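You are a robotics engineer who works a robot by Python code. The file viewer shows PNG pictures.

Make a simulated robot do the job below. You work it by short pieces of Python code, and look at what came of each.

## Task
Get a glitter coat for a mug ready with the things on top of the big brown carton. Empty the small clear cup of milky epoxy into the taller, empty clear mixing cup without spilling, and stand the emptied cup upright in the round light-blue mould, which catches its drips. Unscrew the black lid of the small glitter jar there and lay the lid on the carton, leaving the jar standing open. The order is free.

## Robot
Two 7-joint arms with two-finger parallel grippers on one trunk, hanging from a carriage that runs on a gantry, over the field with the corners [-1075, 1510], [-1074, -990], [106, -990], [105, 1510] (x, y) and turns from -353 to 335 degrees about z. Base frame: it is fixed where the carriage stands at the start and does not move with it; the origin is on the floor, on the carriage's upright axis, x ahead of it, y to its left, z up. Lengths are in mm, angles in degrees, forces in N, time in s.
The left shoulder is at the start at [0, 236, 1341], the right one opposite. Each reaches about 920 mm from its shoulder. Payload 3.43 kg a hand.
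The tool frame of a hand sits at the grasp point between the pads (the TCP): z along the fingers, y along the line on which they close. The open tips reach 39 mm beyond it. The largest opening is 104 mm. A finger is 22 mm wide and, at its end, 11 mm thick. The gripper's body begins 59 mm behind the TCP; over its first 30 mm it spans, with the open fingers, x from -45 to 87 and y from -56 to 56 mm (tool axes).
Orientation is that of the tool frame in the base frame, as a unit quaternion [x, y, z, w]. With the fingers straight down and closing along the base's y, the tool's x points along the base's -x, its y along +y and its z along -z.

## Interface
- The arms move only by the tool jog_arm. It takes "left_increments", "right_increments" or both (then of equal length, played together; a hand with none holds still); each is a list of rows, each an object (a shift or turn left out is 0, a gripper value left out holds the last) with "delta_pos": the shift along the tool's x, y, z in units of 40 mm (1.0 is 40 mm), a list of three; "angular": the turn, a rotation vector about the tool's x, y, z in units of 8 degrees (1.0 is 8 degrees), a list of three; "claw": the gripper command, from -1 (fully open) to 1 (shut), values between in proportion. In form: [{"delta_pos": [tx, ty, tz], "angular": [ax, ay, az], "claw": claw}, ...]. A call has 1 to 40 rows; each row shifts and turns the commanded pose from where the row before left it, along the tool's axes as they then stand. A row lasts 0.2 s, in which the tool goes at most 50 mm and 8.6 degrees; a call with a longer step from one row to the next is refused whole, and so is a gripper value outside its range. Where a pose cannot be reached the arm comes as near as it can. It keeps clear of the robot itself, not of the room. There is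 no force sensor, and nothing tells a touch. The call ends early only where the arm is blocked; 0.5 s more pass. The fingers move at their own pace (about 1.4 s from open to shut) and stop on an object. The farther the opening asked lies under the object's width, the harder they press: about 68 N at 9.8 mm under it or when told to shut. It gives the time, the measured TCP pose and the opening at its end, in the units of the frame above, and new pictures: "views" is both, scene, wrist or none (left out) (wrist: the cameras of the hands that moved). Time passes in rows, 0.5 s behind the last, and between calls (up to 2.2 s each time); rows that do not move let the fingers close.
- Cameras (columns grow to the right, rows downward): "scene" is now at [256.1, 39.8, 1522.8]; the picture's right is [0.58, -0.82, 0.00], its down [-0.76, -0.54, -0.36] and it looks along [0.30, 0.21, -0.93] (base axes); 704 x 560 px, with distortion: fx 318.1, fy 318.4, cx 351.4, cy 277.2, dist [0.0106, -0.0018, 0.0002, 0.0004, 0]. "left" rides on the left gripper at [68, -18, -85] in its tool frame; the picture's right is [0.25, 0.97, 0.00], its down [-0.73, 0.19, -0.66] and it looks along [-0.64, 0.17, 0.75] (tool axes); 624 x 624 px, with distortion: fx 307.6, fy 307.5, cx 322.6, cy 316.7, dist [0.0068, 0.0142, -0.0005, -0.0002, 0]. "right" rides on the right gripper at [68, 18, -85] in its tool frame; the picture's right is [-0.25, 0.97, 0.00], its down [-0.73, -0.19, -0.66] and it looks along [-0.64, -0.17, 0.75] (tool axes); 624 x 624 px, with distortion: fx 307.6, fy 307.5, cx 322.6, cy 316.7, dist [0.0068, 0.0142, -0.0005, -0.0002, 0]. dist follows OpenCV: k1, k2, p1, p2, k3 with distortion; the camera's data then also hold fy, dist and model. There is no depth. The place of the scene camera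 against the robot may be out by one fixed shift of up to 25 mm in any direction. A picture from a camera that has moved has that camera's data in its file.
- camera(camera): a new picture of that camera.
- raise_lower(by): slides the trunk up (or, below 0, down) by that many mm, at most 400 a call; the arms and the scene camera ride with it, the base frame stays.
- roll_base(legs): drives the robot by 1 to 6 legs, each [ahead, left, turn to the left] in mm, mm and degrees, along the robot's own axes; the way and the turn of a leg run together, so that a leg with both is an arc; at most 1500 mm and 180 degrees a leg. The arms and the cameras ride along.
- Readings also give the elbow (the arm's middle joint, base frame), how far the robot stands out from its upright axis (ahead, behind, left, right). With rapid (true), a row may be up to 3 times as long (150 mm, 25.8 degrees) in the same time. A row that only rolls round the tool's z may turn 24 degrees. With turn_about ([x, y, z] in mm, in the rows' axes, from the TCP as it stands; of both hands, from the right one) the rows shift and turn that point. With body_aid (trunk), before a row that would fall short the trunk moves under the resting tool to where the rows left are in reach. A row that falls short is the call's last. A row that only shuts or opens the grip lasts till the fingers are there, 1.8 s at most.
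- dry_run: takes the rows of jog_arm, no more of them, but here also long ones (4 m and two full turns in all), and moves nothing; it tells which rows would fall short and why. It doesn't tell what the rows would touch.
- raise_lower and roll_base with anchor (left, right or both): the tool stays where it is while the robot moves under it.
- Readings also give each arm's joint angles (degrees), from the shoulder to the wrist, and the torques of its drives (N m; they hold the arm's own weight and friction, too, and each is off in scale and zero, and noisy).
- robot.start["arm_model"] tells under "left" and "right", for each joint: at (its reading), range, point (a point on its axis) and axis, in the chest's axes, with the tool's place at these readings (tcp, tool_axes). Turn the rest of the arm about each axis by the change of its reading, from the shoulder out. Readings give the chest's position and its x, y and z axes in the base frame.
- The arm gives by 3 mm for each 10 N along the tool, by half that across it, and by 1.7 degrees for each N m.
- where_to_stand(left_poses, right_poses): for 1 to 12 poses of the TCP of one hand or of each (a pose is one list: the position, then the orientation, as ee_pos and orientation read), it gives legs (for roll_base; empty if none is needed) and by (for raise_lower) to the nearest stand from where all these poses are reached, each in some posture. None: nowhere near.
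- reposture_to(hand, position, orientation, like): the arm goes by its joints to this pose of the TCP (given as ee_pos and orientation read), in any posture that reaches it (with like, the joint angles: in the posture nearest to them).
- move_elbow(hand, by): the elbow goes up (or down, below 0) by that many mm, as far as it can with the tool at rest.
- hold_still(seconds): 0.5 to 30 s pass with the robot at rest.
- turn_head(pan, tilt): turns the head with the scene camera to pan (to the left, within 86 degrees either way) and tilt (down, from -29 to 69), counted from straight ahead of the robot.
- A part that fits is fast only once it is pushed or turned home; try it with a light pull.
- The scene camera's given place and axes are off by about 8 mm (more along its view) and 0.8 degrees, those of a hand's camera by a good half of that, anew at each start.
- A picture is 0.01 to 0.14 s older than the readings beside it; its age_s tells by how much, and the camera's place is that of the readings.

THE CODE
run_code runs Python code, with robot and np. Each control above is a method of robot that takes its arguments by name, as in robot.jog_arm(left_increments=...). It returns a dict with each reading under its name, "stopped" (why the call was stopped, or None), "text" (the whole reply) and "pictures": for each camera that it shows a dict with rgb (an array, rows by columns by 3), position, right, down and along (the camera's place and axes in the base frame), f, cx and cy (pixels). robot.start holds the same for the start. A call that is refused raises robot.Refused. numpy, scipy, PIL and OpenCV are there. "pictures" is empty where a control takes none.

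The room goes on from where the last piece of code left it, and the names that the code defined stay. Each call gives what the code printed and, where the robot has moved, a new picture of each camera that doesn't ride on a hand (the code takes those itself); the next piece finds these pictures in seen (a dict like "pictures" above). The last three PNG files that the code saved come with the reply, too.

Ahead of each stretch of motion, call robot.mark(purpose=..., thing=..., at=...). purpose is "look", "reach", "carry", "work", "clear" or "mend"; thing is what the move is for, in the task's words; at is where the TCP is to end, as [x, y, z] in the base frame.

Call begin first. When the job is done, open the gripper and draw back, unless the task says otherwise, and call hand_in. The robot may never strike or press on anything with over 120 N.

Request:
begin()

```text
The code runs in /workdir/runs/start0.
t: 0.0
left_ee_pos: [404.8, 374.5, 1089.3]
left_orientation: [0.0, 1.0, 0.0, 0.0]
left_grip_width: 104.0
left_joint angles: [18.9, -31.1, 93.1, 56.0, 105.8, 163.9, 86.9]
left_joint torques: [0.19, 11.38, 10.83, 8.52, -0.02, 0.0, -0.03]
left_elbow: [71.5, 261.1, 1158.5]
right_ee_pos: [548.7, -18.6, 1157.1]
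right_orientation: [0.001, 1.0, 0.0, 0.0]
right_grip_width: 104.2
right_joint angles: [-21.6, 28.6, 58.6, 30.9, 105.8, 163.9, 127.4]
right_joint torques: [0.0, 20.7, 19.04, 9.21, -0.08, -0.03, -0.15]
right_elbow: [225.6, -145.0, 1229.7]
trunk travel left (down, up): [-514.0, 126.0]
robot x, y, heading: [-0.5, -0.9, -0.1]
stands out: [613.0, 164.0, 440.0, 328.0]
chest position: [-0.8, 0.8, 1340.8]
chest axes: [[1.0, 0.0, 0.0], [0.0, 1.0, 0.0], [0.0, 0.0, 1.0]]
head pan, tilt: [35.4, 68.8]
at 0 s; pictures: scene
```

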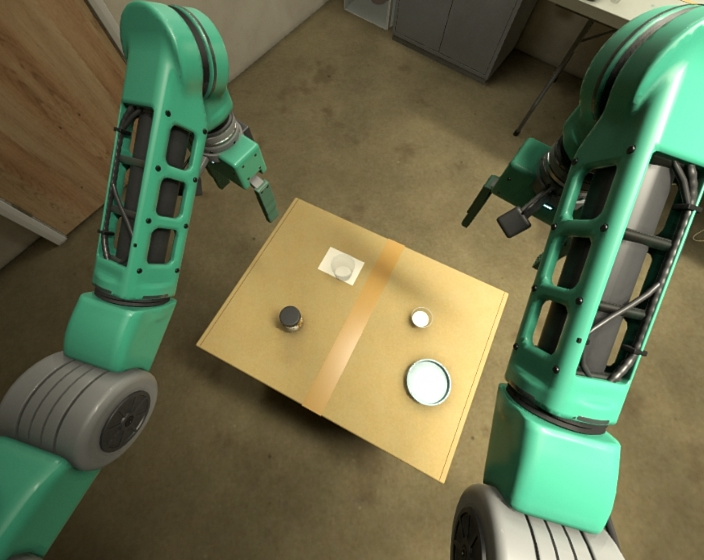

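```python
import numpy as np, cv2, json
from PIL import Image
print(robot.start.keys())
for k,v in robot.start.items():
    if k not in('pictures','text'): print(k, v)
P={}
for c in ['scene','left','right']:
    r=robot.camera(camera=c)
    p=r['pictures'][c]; P[c]=p
    print(c,{k:v for k,v in p.items() if k!='rgb'})
    im=Image.fromarray(p['rgb'])
    if c=='scene':
        im.crop((180,180,530,500)).resize((1400,1280),Image.LANCZOS).save('s.png')
    else: im.resize((1000,1000),Image.LANCZOS).save(c+'.png')
```

```text
dict_keys(['stopped', 'text', 't', 'left_ee_pos', 'left_orientation', 'left_grip_width', 'left_joint angles', 'left_joint torques', 'left_elbow', 'right_ee_pos', 'right_orientation', 'right_grip_width', 'right_joint angles', 'right_joint torques', 'right_elbow', 'trunk travel left (down, up)', 'robot x, y, heading', 'stands out', 'chest position', 'chest axes', 'head pan, tilt', 'pictures', 'arm_model'])
stopped None
t 0.0
left_ee_pos [404.8, 374.5, 1089.3]
left_orientation [0.0, 1.0, 0.0, 0.0]
left_grip_width 104.0
left_joint angles [18.9, -31.1, 93.1, 56.0, 105.8, 163.9, 86.9]
left_joint torques [0.19, 11.38, 10.83, 8.52, -0.02, 0.0, -0.03]
left_elbow [71.5, 261.1, 1158.5]
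right_ee_pos [548.7, -18.6, 1157.1]
right_orientation [0.001, 1.0, 0.0, 0.0]
right_grip_width 104.2
right_joint angles [-21.6, 28.6, 58.6, 30.9, 105.8, 163.9, 127.4]
right_joint torques [0.0, 20.7, 19.04, 9.21, -0.08, -0.03, -0.15]
right_elbow [225.6, -145.0, 1229.7]
trunk travel left (down, up) [-514.0, 126.0]
robot x, y, heading [-0.5, -0.9, -0.1]
stands out [613.0, 164.0, 440.0, 328.0]
chest position [-0.8, 0.8, 1340.8]
chest axes [[1.0, 0.0, 0.0], [0.0, 1.0, 0.0], [0.0, 0.0, 1.0]]
head pan, tilt [35.4, 68.8]
arm_model {'left': {'at': [18.92, -31.07, 93.1, 56.02, 105.82, 163.86, 86.9], 'range': [[-107.0, 107.0], [-66.0, 124.0], [-26.0, 95.0], [2.0, 147.0], [-164.0, 164.0], [-164.0, 164.0], [-172.0, 172.0]], 'point': [[0.0, 235.9, 102.8], [0.0, 235.9, 0.0], [-78.9, 208.9, -138.5], [72.8, 260.9, -181.2], [190.1, 301.1, -157.7], [403.9, 374.4, -37.3], [403.9, 374.4, -107.3]], 'axis': [[0.0, 0.0, 1.0], [0.3242, -0.946, 0.0], [0.3242, -0.946, 0.0], [0.3242, -0.946, 0.0], [-0.8349, -0.2862, -0.4701], [-0.8647, -0.0468, 0.5002], [0.0, 0.0, 1.0]], 'slides': [False, False, False, False, False, False, False], 'tcp': [403.9, 374.4, -251.7], 'tool_axes': [[-1.0, 0.0, 0.0], [0.0, 1.0, 0.0], [0.0, 0.0, -1.0]]}, 'right': {'at': [-21.61, 28.57, 58.59, 30.88, 105.82, 163.87, 127.43], 'range': [[-107.0, 107.0], [-66.0, 124.0], [-26.0, 95.0], [2.0, 147.0], [-164.0, 164.0], [-164.0, 164.0], [-172.0, 172.0]], 'point': [[0.0, -235.9, 102.8], [0.0, -235.9, 0.0], [71.9, -207.4, -142.0], [223.8, -147.3, -112.5], [339.1, -101.6, -89.0], [549.2, -18.4, 31.4], [549.2, -18.4, -38.6]], 'axis': [[0.0, 0.0, -1.0], [0.3683, -0.9297, 0.0], [0.3683, -0.9297, 0.0], [0.3683, -0.9297, 0.0], [0.8205, 0.325, 0.4702], [0.6876, 0.5263, -0.5001], [0.0001, 0.0, -1.0]], 'slides': [False, False, False, False, False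, False, False], 'tcp': [549.2, -18.3, -183.1], 'tool_axes': [[-1.0, 0.0, -0.0001], [0.0, 1.0, 0.0], [0.0001, 0.0, -1.0]]}}
scene {'position': array([ 256.1,   39.8, 1522.8]), 'right': array([ 0.5787, -0.8155,  0.    ]), 'down': array([-0.7601, -0.5394, -0.3624]), 'along': array([ 0.2955,  0.2097, -0.932 ]), 'f': 318.1, 'cx': 351.4, 'cy': 277.2, 'fy': 318.4, 'dist': array([ 0.0106, -0.0018,  0.0002,  0.0004,  0.    ]), 'model': 'radial', 'age_s': 0.084}
left {'position': array([ 337.3,  355.9, 1174.1]), 'right': array([-2.523e-01,  9.677e-01, -2.000e-04]), 'down': array([0.7301, 0.1905, 0.6562]), 'along': array([ 0.6351,  0.1653, -0.7545]), 'f': 307.6, 'cx': 322.6, 'cy': 316.7, 'fy': 307.5, 'dist': array([ 0.0068,  0.0142, -0.0005, -0.0002,  0.    ]), 'model': 'radial', 'age_s': 0.093}
right {'position': array([ 4.8190e+02, -3.0000e-01,  1.2437e+03]), 'right': array([0.2541, 0.9672, 0.0011]), 'down': array([ 0.7299, -0.1926,  0.6558]), 'along': array([ 0.6345, -0.1658, -0.7549]), 'f': 307.6, 'cx': 322.6, 'cy': 316.7, 'fy': 307.5, 'dist': array([ 0.0068,  0.0142, -0.0005, -0.0002,  0.    ]), 'model': 'radial', 'age_s': 0.082}
at 0 s; pictures: s.png, left.png, right.png
```

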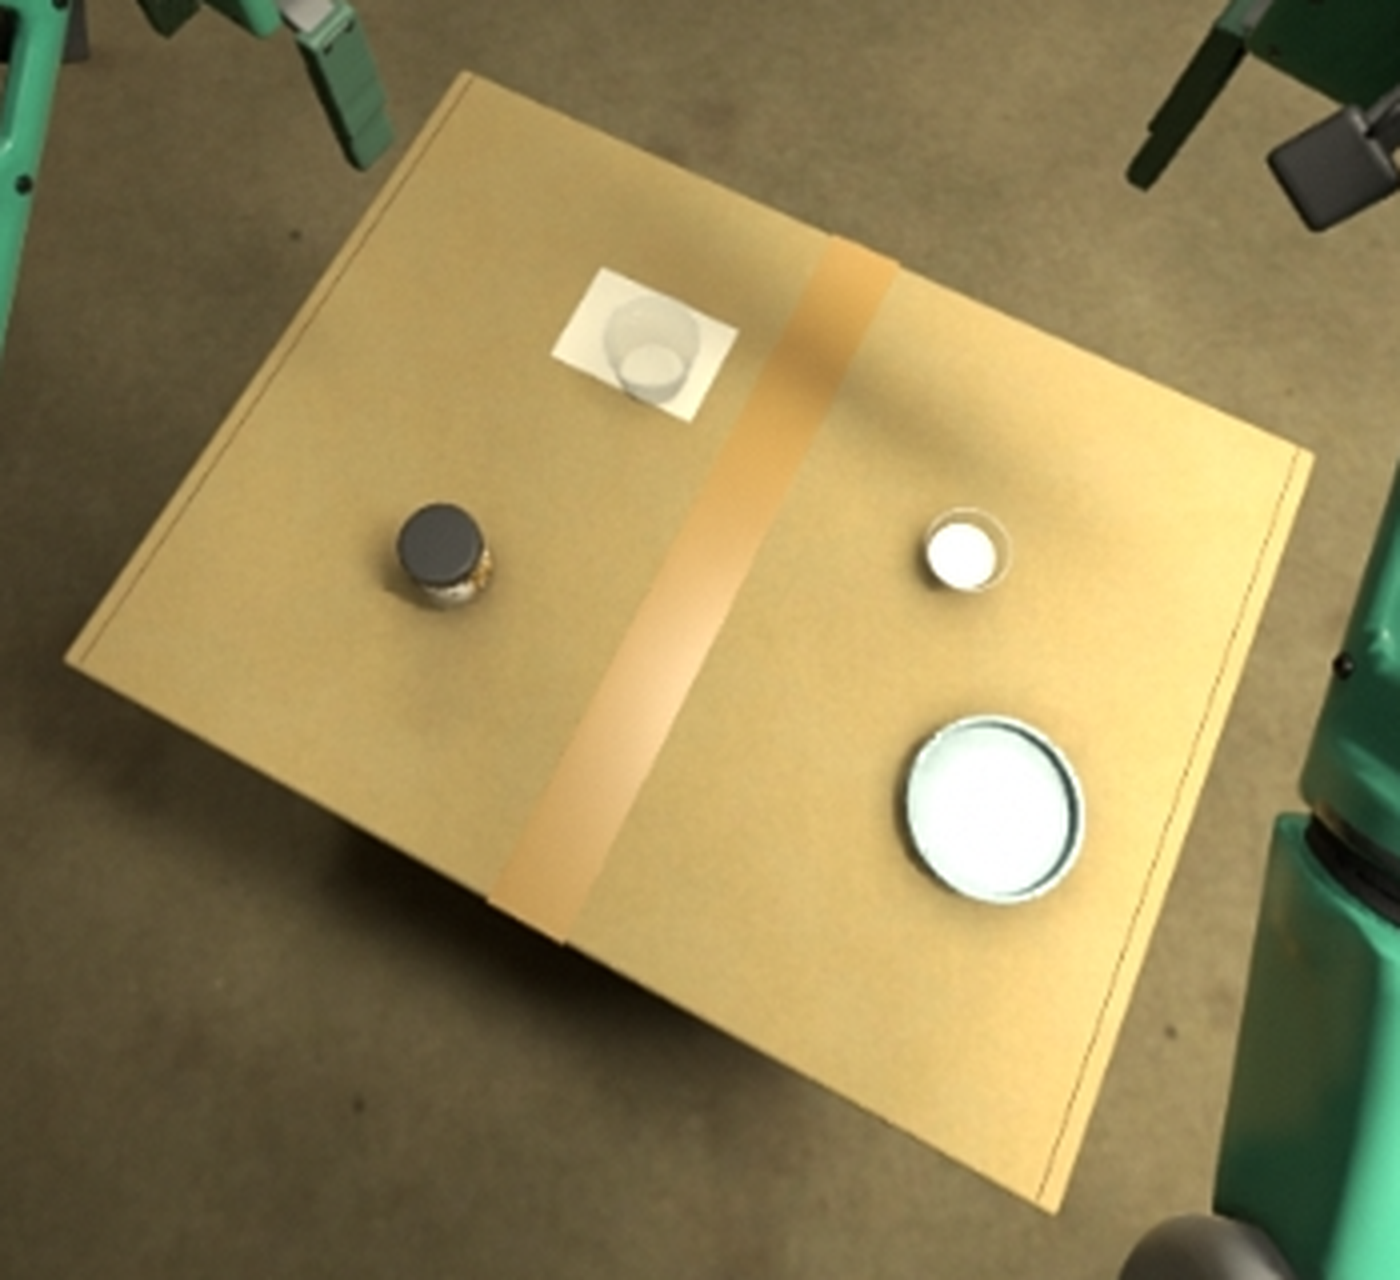

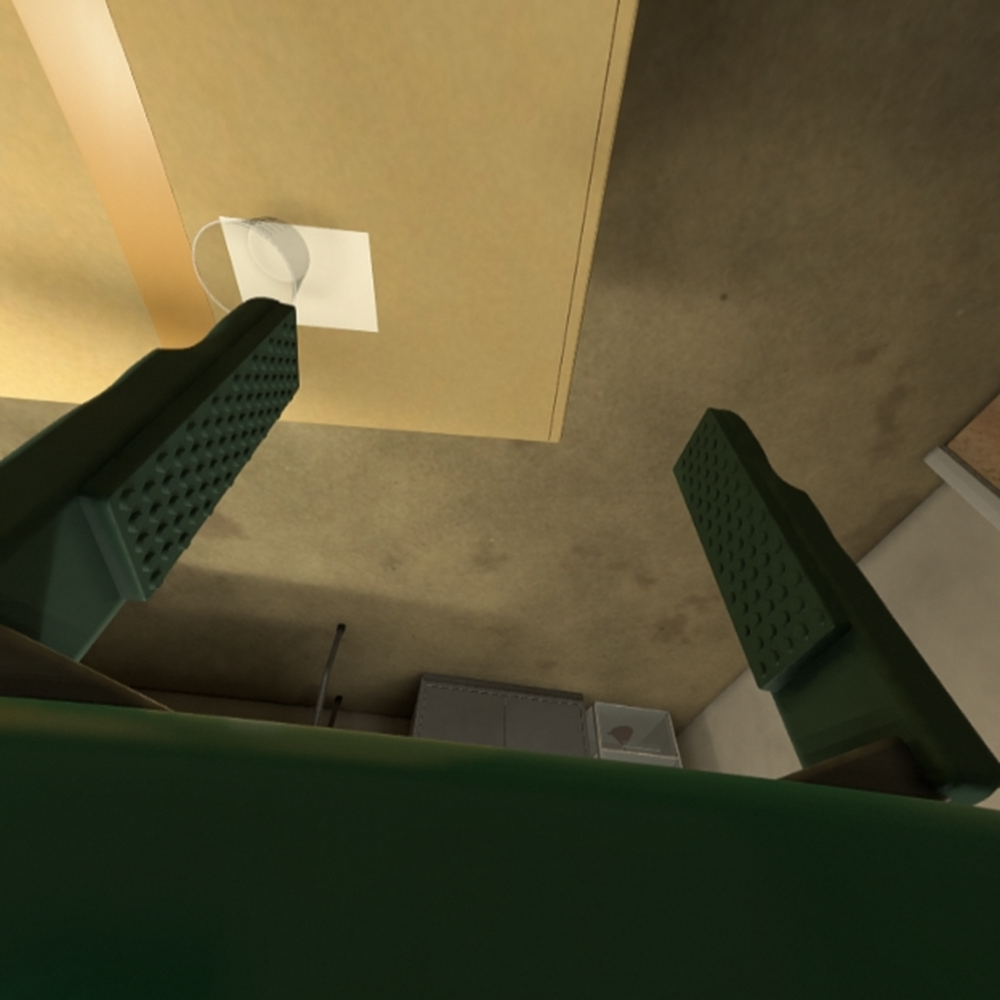

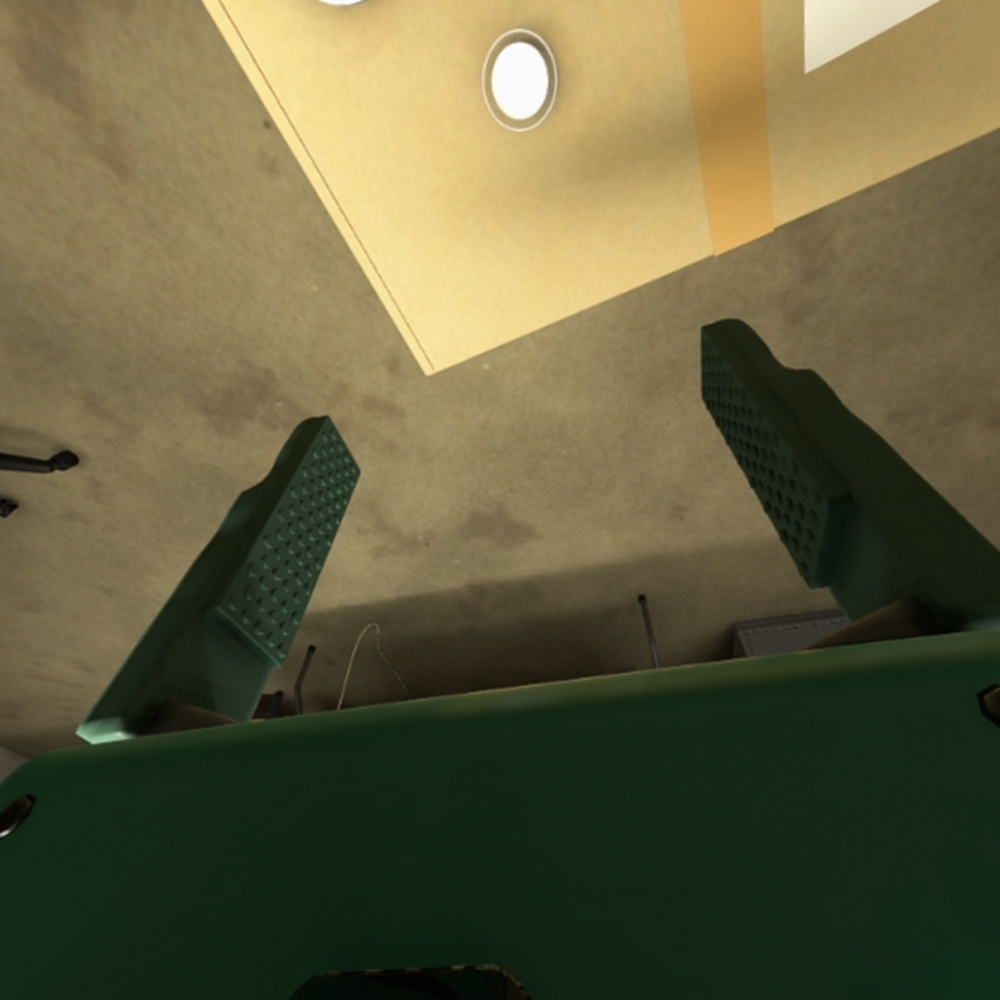

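```python
from scipy.spatial.transform import Rotation as Rot
from scipy.optimize import least_squares
def Kd(p): return np.array([[p['f'],0,p['cx']],[0,p.get('fy',p['f']),p['cy']],[0,0,1.]]), np.array(p.get('dist',np.zeros(5)),float)
def Rc(p):
    M=np.array([p['right'],p['down'],p['along']],float).T
    u,s,vt=np.linalg.svd(M); return u@vt
def ray(p,u,v):
    K,d=Kd(p); x=cv2.undistortPoints(np.array([[[u,v]]],float),K,d)[0,0]
    w=Rc(p)@np.array([x[0],x[1],1.]); return np.array(p['position'],float), w/np.linalg.norm(w)
def proj(p,X):
    X=np.atleast_2d(np.array(X,float)); K,d=Kd(p)
    Xc=(X-p['position'])@Rc(p)
    return cv2.projectPoints(Xc,np.zeros(3),np.zeros(3),K,d)[0][:,0]
def onz(p,u,v,z):
    o,w=ray(p,u,v); return o+w*(z-o[2])/w[2]
def tri(obs):
    A=np.zeros((3,3));b=np.zeros(3);R=[]
    for p,u,v in obs:
        o,w=ray(p,u,v);M=np.eye(3)-np.outer(w,w);A+=M;b+=M@o;R.append((o,M))
    X=np.linalg.solve(A,b); return X,[round(float(np.linalg.norm(M@(X-o))),1) for o,M in R]
def crop(p,box,s,name):
    x0,y0,x1,y1=box
    Image.fromarray(p['rgb']).crop(box).resize((int((x1-x0)*s),int((y1-y0)*s)),Image.BICUBIC).save(name)
np.set_printoptions(precision=1,suppress=True)
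S=lambda u,v:(P['scene'],u/4+180-.5,v/4+180-.5)
L=lambda u,v:(P['left'],u*.624-.5,v*.624-.5)
R_=lambda u,v:(P['right'],u*.624-.5,v*.624-.5)
print('farleft',tri([S(466,71),L(559,442)]))
print('farright',tri([S(1314,455),R_(429,376)]))
print('label',tri([S(603,268),L(378,332)]),tri([S(552,355),L(369,233)]),tri([S(691,421),L(219,216)]),tri([S(739,330),R_(805,73)]))
print('tape',tri([S(834,236),R_(773,231)]),tri([S(900,265),R_(715,256)]))
print('epoxy',tri([S(962,556),R_(520,80)]),tri([S(968,550),R_(520,80)]))
crop(P['left'],(100,110,260,230),8,'left.png');crop(P['right'],(280,0,380,100),8,'right.png');crop(P['scene'],(265,235,375,345),10,'s.png')
```

```text
farleft (array([587.2, 463.1, 781.3]), [8.8, 8.8])
farright (array([ 651.4, -122.2,  834.9]), [5.0, 5.0])
label (array([512.4, 290.6, 804.6]), [7.8, 7.8]) (array([445.1, 280.3, 809.9]), [8.1, 8.1]) (array([460. , 186.9, 809.4]), [7.5, 7.5]) (array([538. , 197.5, 784.7]), [6.9, 6.9])
tape (array([638.2, 190.3, 767.3]), [5.3, 5.3]) (array([644.3, 142.2, 769.9]), [5.4, 5.4])
epoxy (array([485.9,   7.5, 821. ]), [6.7, 6.7]) (array([485.8,   7.3, 836.1]), [6.5, 6.5])
at 0 s; pictures: left.png, right.png, s.png
```

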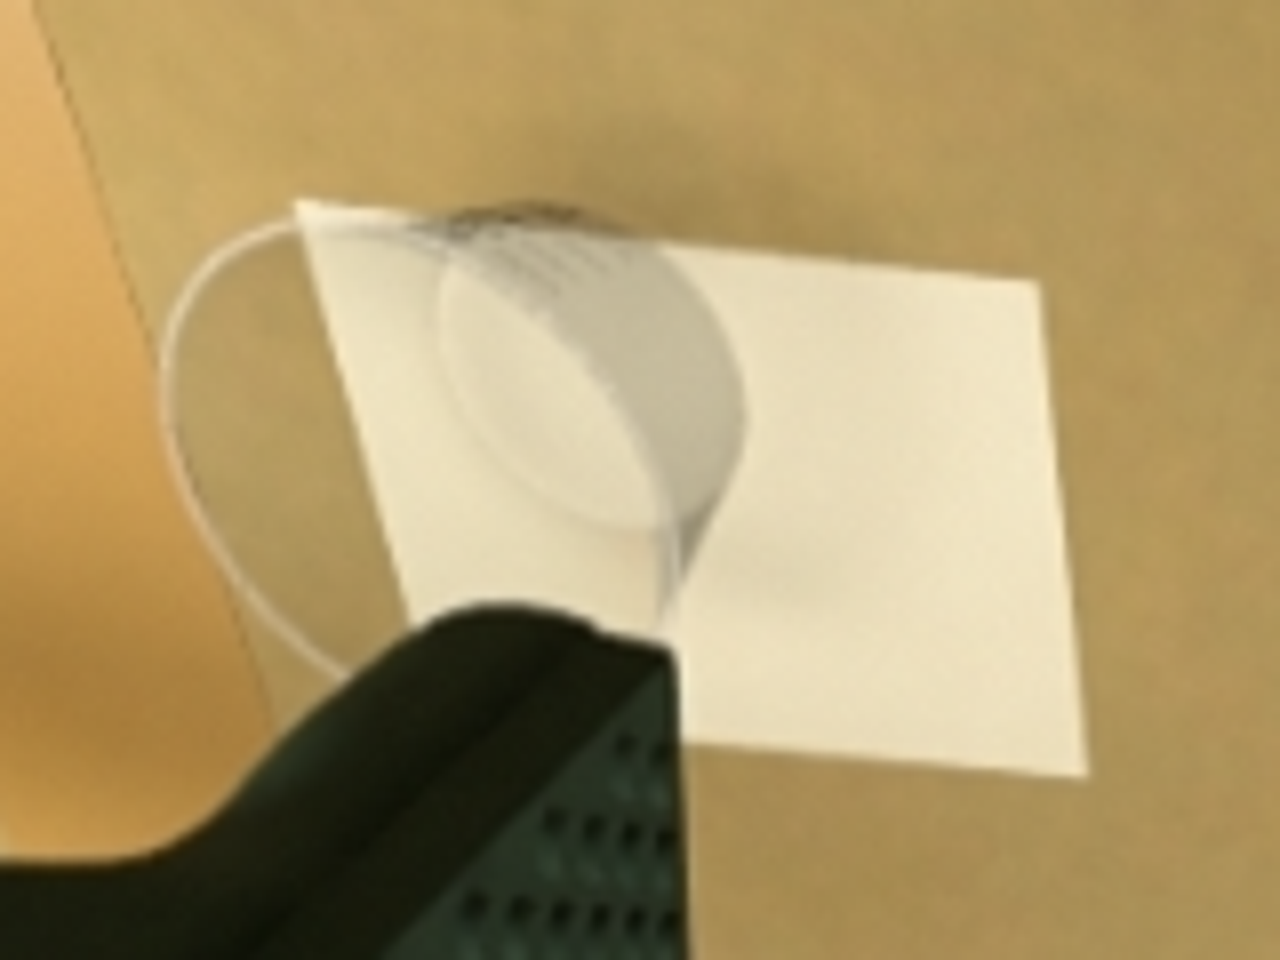

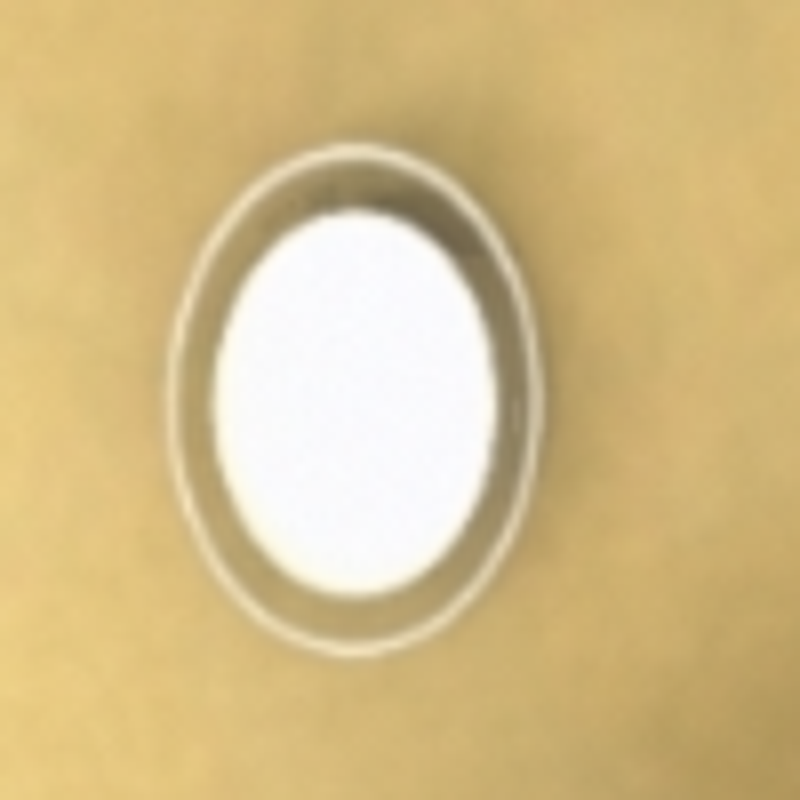

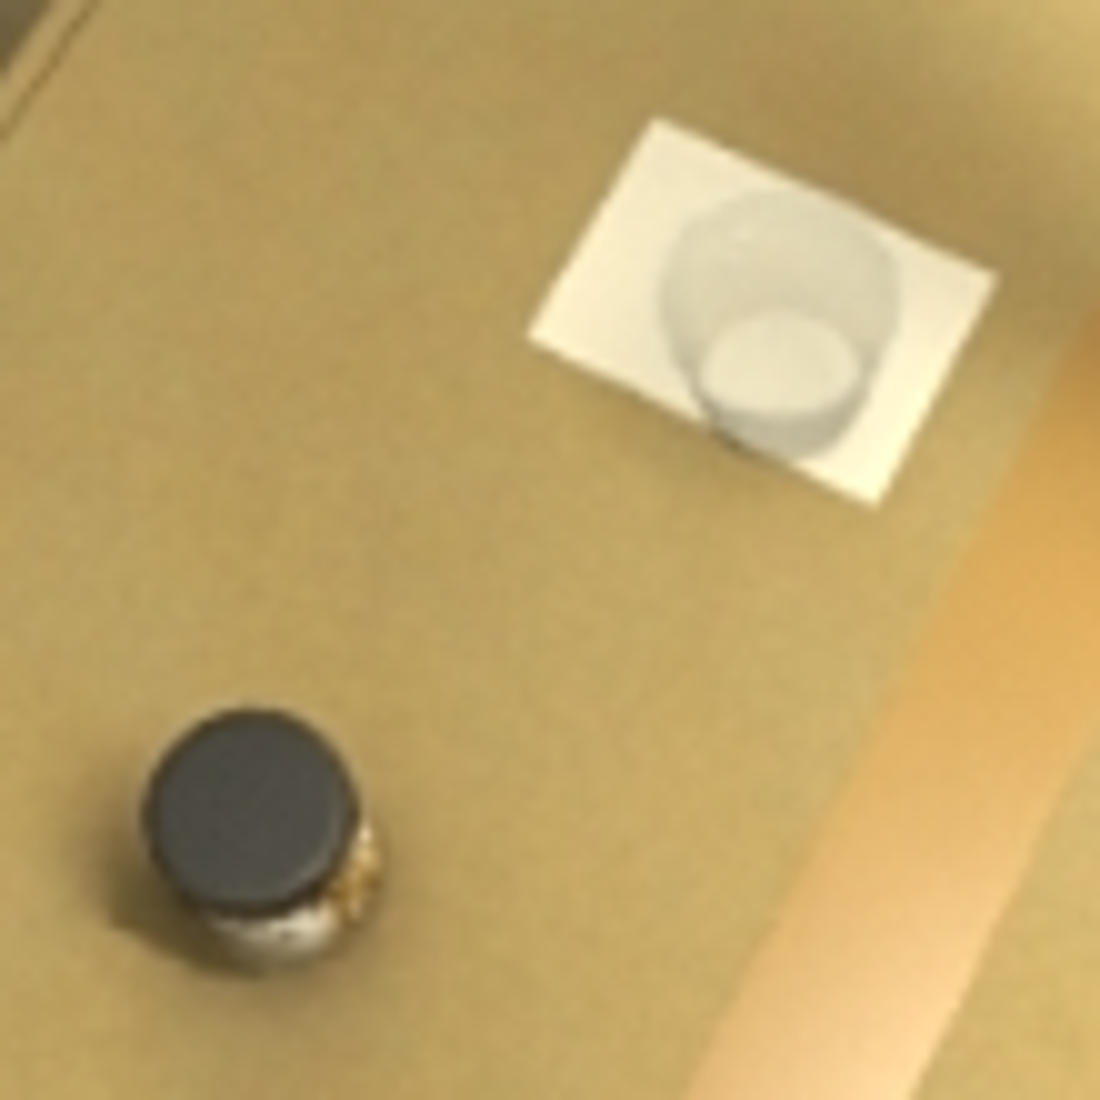

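```python
def subpix(p,u,v,w=3):
    g=cv2.cvtColor(p['rgb'],cv2.COLOR_RGB2GRAY).astype(np.float32)
    c=cv2.cornerSubPix(g,np.array([[[u,v]]],np.float32),(w,w),(-1,-1),(3,30,0.01))[0,0]
    return c
pts={'fl':[S(466,71),L(559,442)],'fr':[S(1314,455),R_(429,376)],'l1':[S(603,268),L(378,332)],'l2':[S(552,355),L(369,233)],'l3':[S(691,421),L(219,216)],'l4':[S(739,330),R_(805,73)],
't1':[S(834,236),R_(773,231)],'t2':[S(900,265),R_(715,256)],'nl':[S(65,659)],'nr':[S(1057,1215)]}
for k,o in pts.items():
    print(k,[(round(u,1),round(v,1),subpix(p,u,v)) for p,u,v in o])
crop(P['scene'],(190,110,310,240),8,'s.png');crop(P['scene'],(450,130,570,260),8,'s2.png');crop(P['scene'],(390,295,470,415),10,'s3.png')
```

```text
fl [(296.0, 197.2, array([295.8, 196.9], dtype=float32)), (348.3, 275.3, array([347.8, 275.5], dtype=float32))]
fr [(508.0, 293.2, array([508.2, 293.3], dtype=float32)), (267.2, 234.1, array([265.9, 234.2], dtype=float32))]
l1 [(330.2, 246.5, array([330.2, 246.3], dtype=float32)), (235.4, 206.7, array([235.4, 206.6], dtype=float32))]
l2 [(317.5, 268.2, array([317.2, 268.1], dtype=float32)), (229.8, 144.9, array([229.1, 144.8], dtype=float32))]
l3 [(352.2, 284.8, array([351.8, 285.1], dtype=float32)), (136.2, 134.3, array([136.5, 134.4], dtype=float32))]
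l4 [(364.2, 262.0, array([364.1, 262.3], dtype=float32)), (501.8, 45.1, array([501.9,  45.5], dtype=float32))]
t1 [(388.0, 238.5, array([386.5, 238.1], dtype=float32)), (481.9, 143.6, array([482.7, 142.4], dtype=float32))]
t2 [(404.5, 245.8, array([404.4, 245.6], dtype=float32)), (445.7, 159.2, array([445.8, 159. ], dtype=float32))]
nl [(195.8, 344.2, array([195.4, 344.5], dtype=float32))]
nr [(443.8, 483.2, array([443.3, 483.2], dtype=float32))]
at 0 s; pictures: s.png, s2.png, s3.png
```

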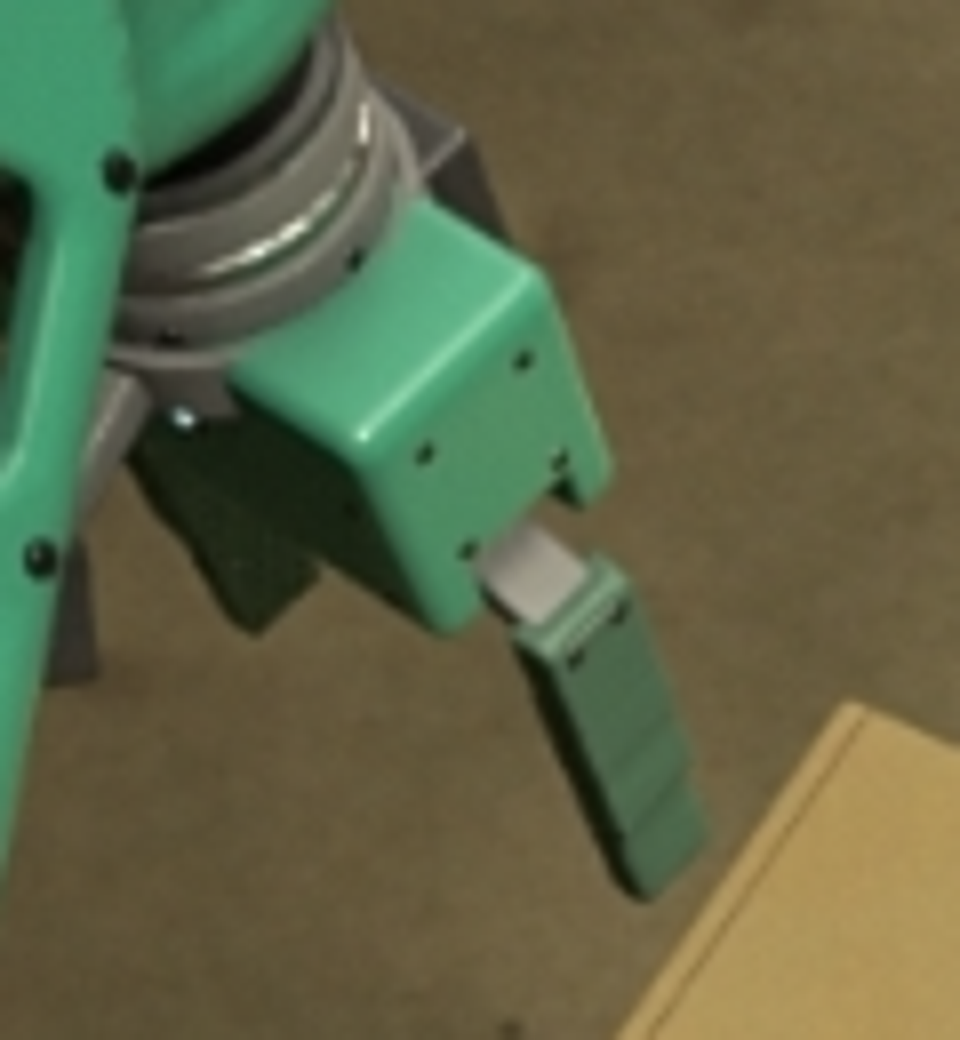

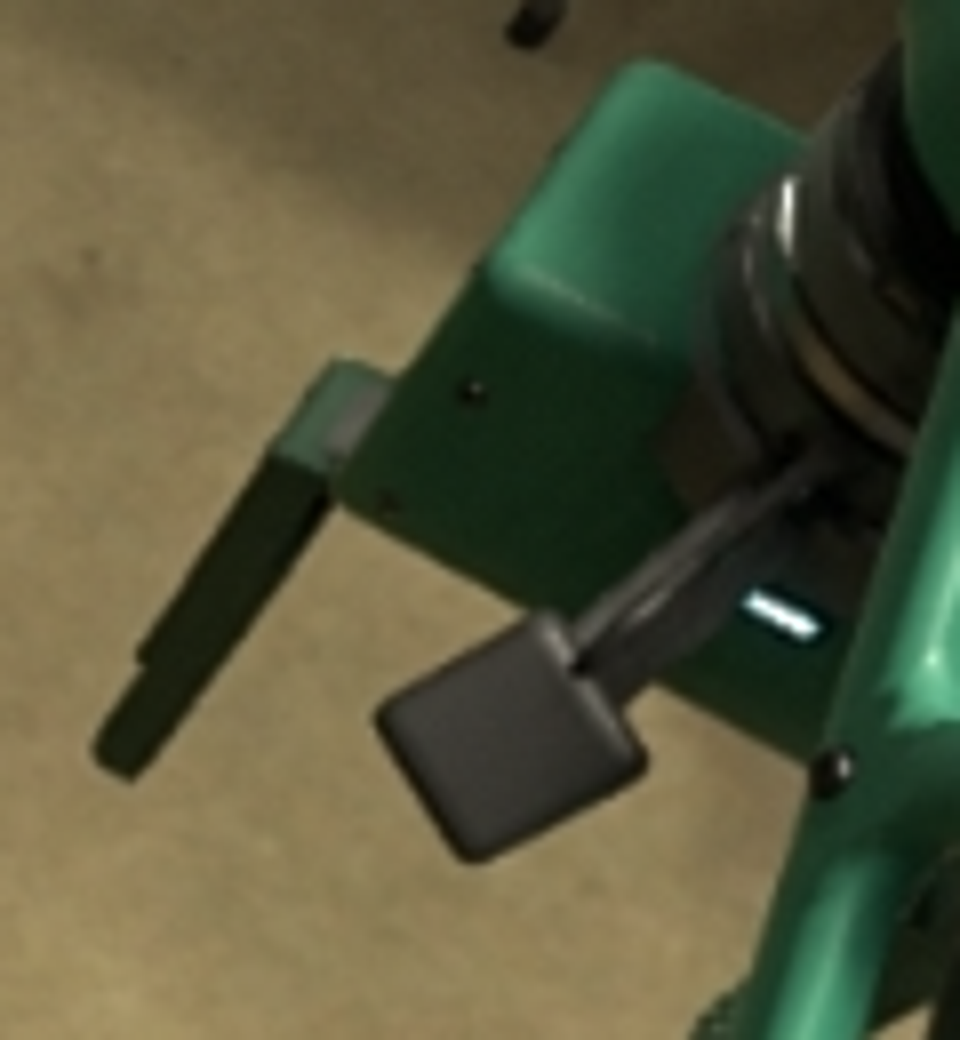

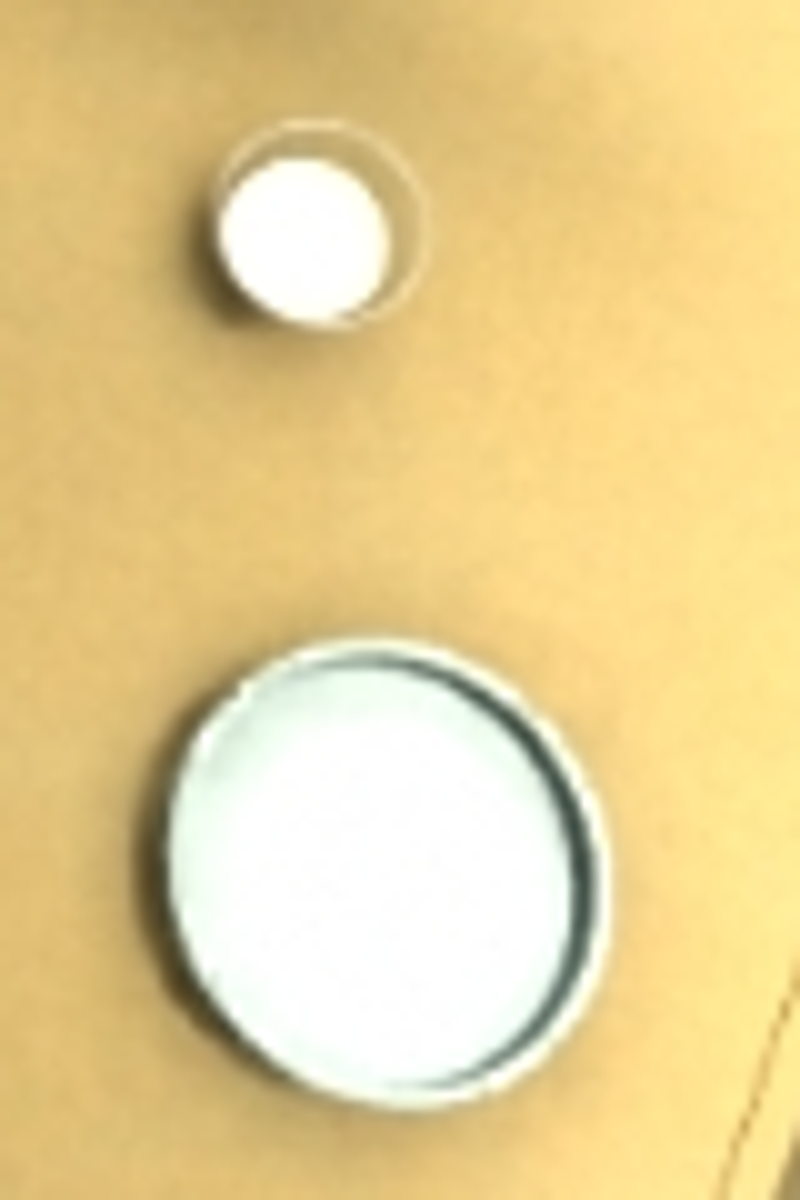

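```python
st=robot.start
def pose(r,h): return np.array(r[h+'_ee_pos'],float), Rot.from_quat(r[h+'_orientation'])
def adj(p,x):
    # x: shift (cam axes), rotvec deg (cam axes)
    R=Rc(p); R2=R@Rot.from_rotvec(np.radians(x[3:6])).as_matrix()
    q=dict(p); q['position']=np.array(p['position'])+R@x[:3]; q['right'],q['down'],q['along']=R2.T; return q
def tp(h,v,r=None):
    t,R=pose(r or st,h); return t+R.apply(v)
known=[('left',L(710,408),tp('left',[11,52,39])),('left',L(673,467),tp('left',[-11,52,39])),('left',L(296,307),tp('left',[11,-52,39])),('left',L(299,386),tp('left',[-11,-52,39])),
('right',R_(329,416),tp('right',[11,-52,39])),('right',R_(360,470),tp('right',[-11,-52,39])),('right',R_(701,327),tp('right',[11,52,39])),('right',R_(701,393),tp('right',[-11,52,39])),
('scene',(P['scene'],648/8+189.5,900/8+109.5),tp('left',[11,-62,39])),('scene',(P['scene'],708/8+189.5,840/8+109.5),tp('left',[-11,-62,39])),
('scene',(P['scene'],93/8+449.5,755/8+129.5),tp('right',[11,62,39])),('scene',(P['scene'],133/8+449.5,785/8+129.5),tp('right',[11,52,39]))]
for c,(p,u,v),X in known: print(c,proj(p,X)[0]-[u,v])
names=list(pts)
cn=lambda p:[k for k in P if P[k] is p][0]
def res(x,usek=True):
    C={c:adj(P[c],x[6*i:6*i+6]) for i,c in enumerate(['scene','left','right'])}
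    h=x[18]; r=[]
    r+=list(x[:3]/13)+list(x[3:6]/.55)+list(x[6:9]/2.7)+list(x[9:12]/.3)+list(x[12:15]/2.7)+list(x[15:18]/.3)
    X={k:np.array([x[19+2*i],x[20+2*i],h]) for i,k in enumerate(names)}
    for k in names:
        for p,u,v in pts[k]: r+=list((proj(C[cn(p)],X[k])[0]-[u,v])/(.5 if k[0]!='t' else 1))
    if usek:
        for c,(p,u,v),Y in known: r+=list((proj(C[c],Y)[0]-[u,v])/(3 if c!='scene' else 1.2))
    r+=list((X['fl']-X['fr']-X['nl']+X['nr'])[:2]/1.)
    a=X['fl']-X['fr'];b=X['fl']-X['nl'];r.append(a@b/np.linalg.norm(a)/1.)
    return np.array(r)
x0=np.r_[np.zeros(18),800,np.concatenate([onz(*pts[k][0],800)[:2] for k in names])]
for usek in (False,True):
    s=least_squares(res,x0,args=(usek,));x=s.x
    cov=np.linalg.inv(s.jac.T@s.jac)
    print(s.cost,x[:18].reshape(3,6).round(2).tolist(),x[18],np.sqrt(cov[18,18]))
    print({k:x[19+2*i:21+2*i] for i,k in enumerate(names)})
CAL={c:x[6*i:6*i+6].copy() for i,c in enumerate(['scene','left','right'])}; H=x[18]
```

```text
left [-1.7  4.6]
left [-0.4  5. ]
left [22.3 10. ]
left [19.9  8.5]
right [ 0.5 -3.7]
right [ 2.8 -0. ]
right [ 1.2 -5.8]
right [1.7 0.9]
scene [-3.5  7.5]
scene [-2.5  5.8]
scene [0.9 5.3]
scene [2.1 5.1]
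7.317693161969597 [[-3.12, 13.37, -12.07, -0.13, 0.4, -0.8], [-0.73, 0.59, 3.59, -0.16, -0.03, 0.04], [-0.26, -0.34, -3.01, 0.16, 0.03, -0.07]] 788.3671677739967 5.961341257259375
{'fl': array([576.4, 456.2]), 'fr': array([ 671.6, -141.4]), 'l1': array([514.1, 287.7]), 'l2': array([445.9, 276.9]), 'l3': array([461.8, 179.3]), 'l4': array([530.1, 191.1]), 't1': array([623.9, 179.1]), 't2': array([630.9, 133.4]), 'nl': array([133.7, 385. ]), 'nr': array([ 229.3, -212.9])}
15.75701432451527 [[-5.65, 9.92, -12.87, -0.24, 0.47, -0.71], [3.46, 0.45, 9.02, -0.19, 0.06, 0.13], [0.34, -0.6, -0.99, 0.04, 0.11, 0.05]] 780.6847083655493 3.1949270526561087
{'fl': array([581., 463.]), 'fr': array([ 676.5, -142.1]), 'l1': array([517.9, 292.8]), 'l2': array([449., 282.]), 'l3': array([465.1, 183.6]), 'l4': array([533.4, 195. ]), 't1': array([628.6, 182.8]), 't2': array([635.6, 136.5]), 'nl': array([133., 392.]), 'nr': array([ 228.7, -213.6])}
at 0 s; pictures: none, as the robot has not moved
```

```python
def cropg(p,box,s,name,g=0.55):
    x0,y0,x1,y1=box
    a=(255*(p['rgb']/255.)**g).astype(np.uint8)
    im=Image.fromarray(a).crop(box).resize((int((x1-x0)*s),int((y1-y0)*s)),Image.BICUBIC)
    im.save(name); return im
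cropg(P['left'],(0,170,624,470),3,'left.png');cropg(P['right'],(0,170,624,470),3,'right.png')
```

```text
at 0 s; pictures: left.png, right.png
```

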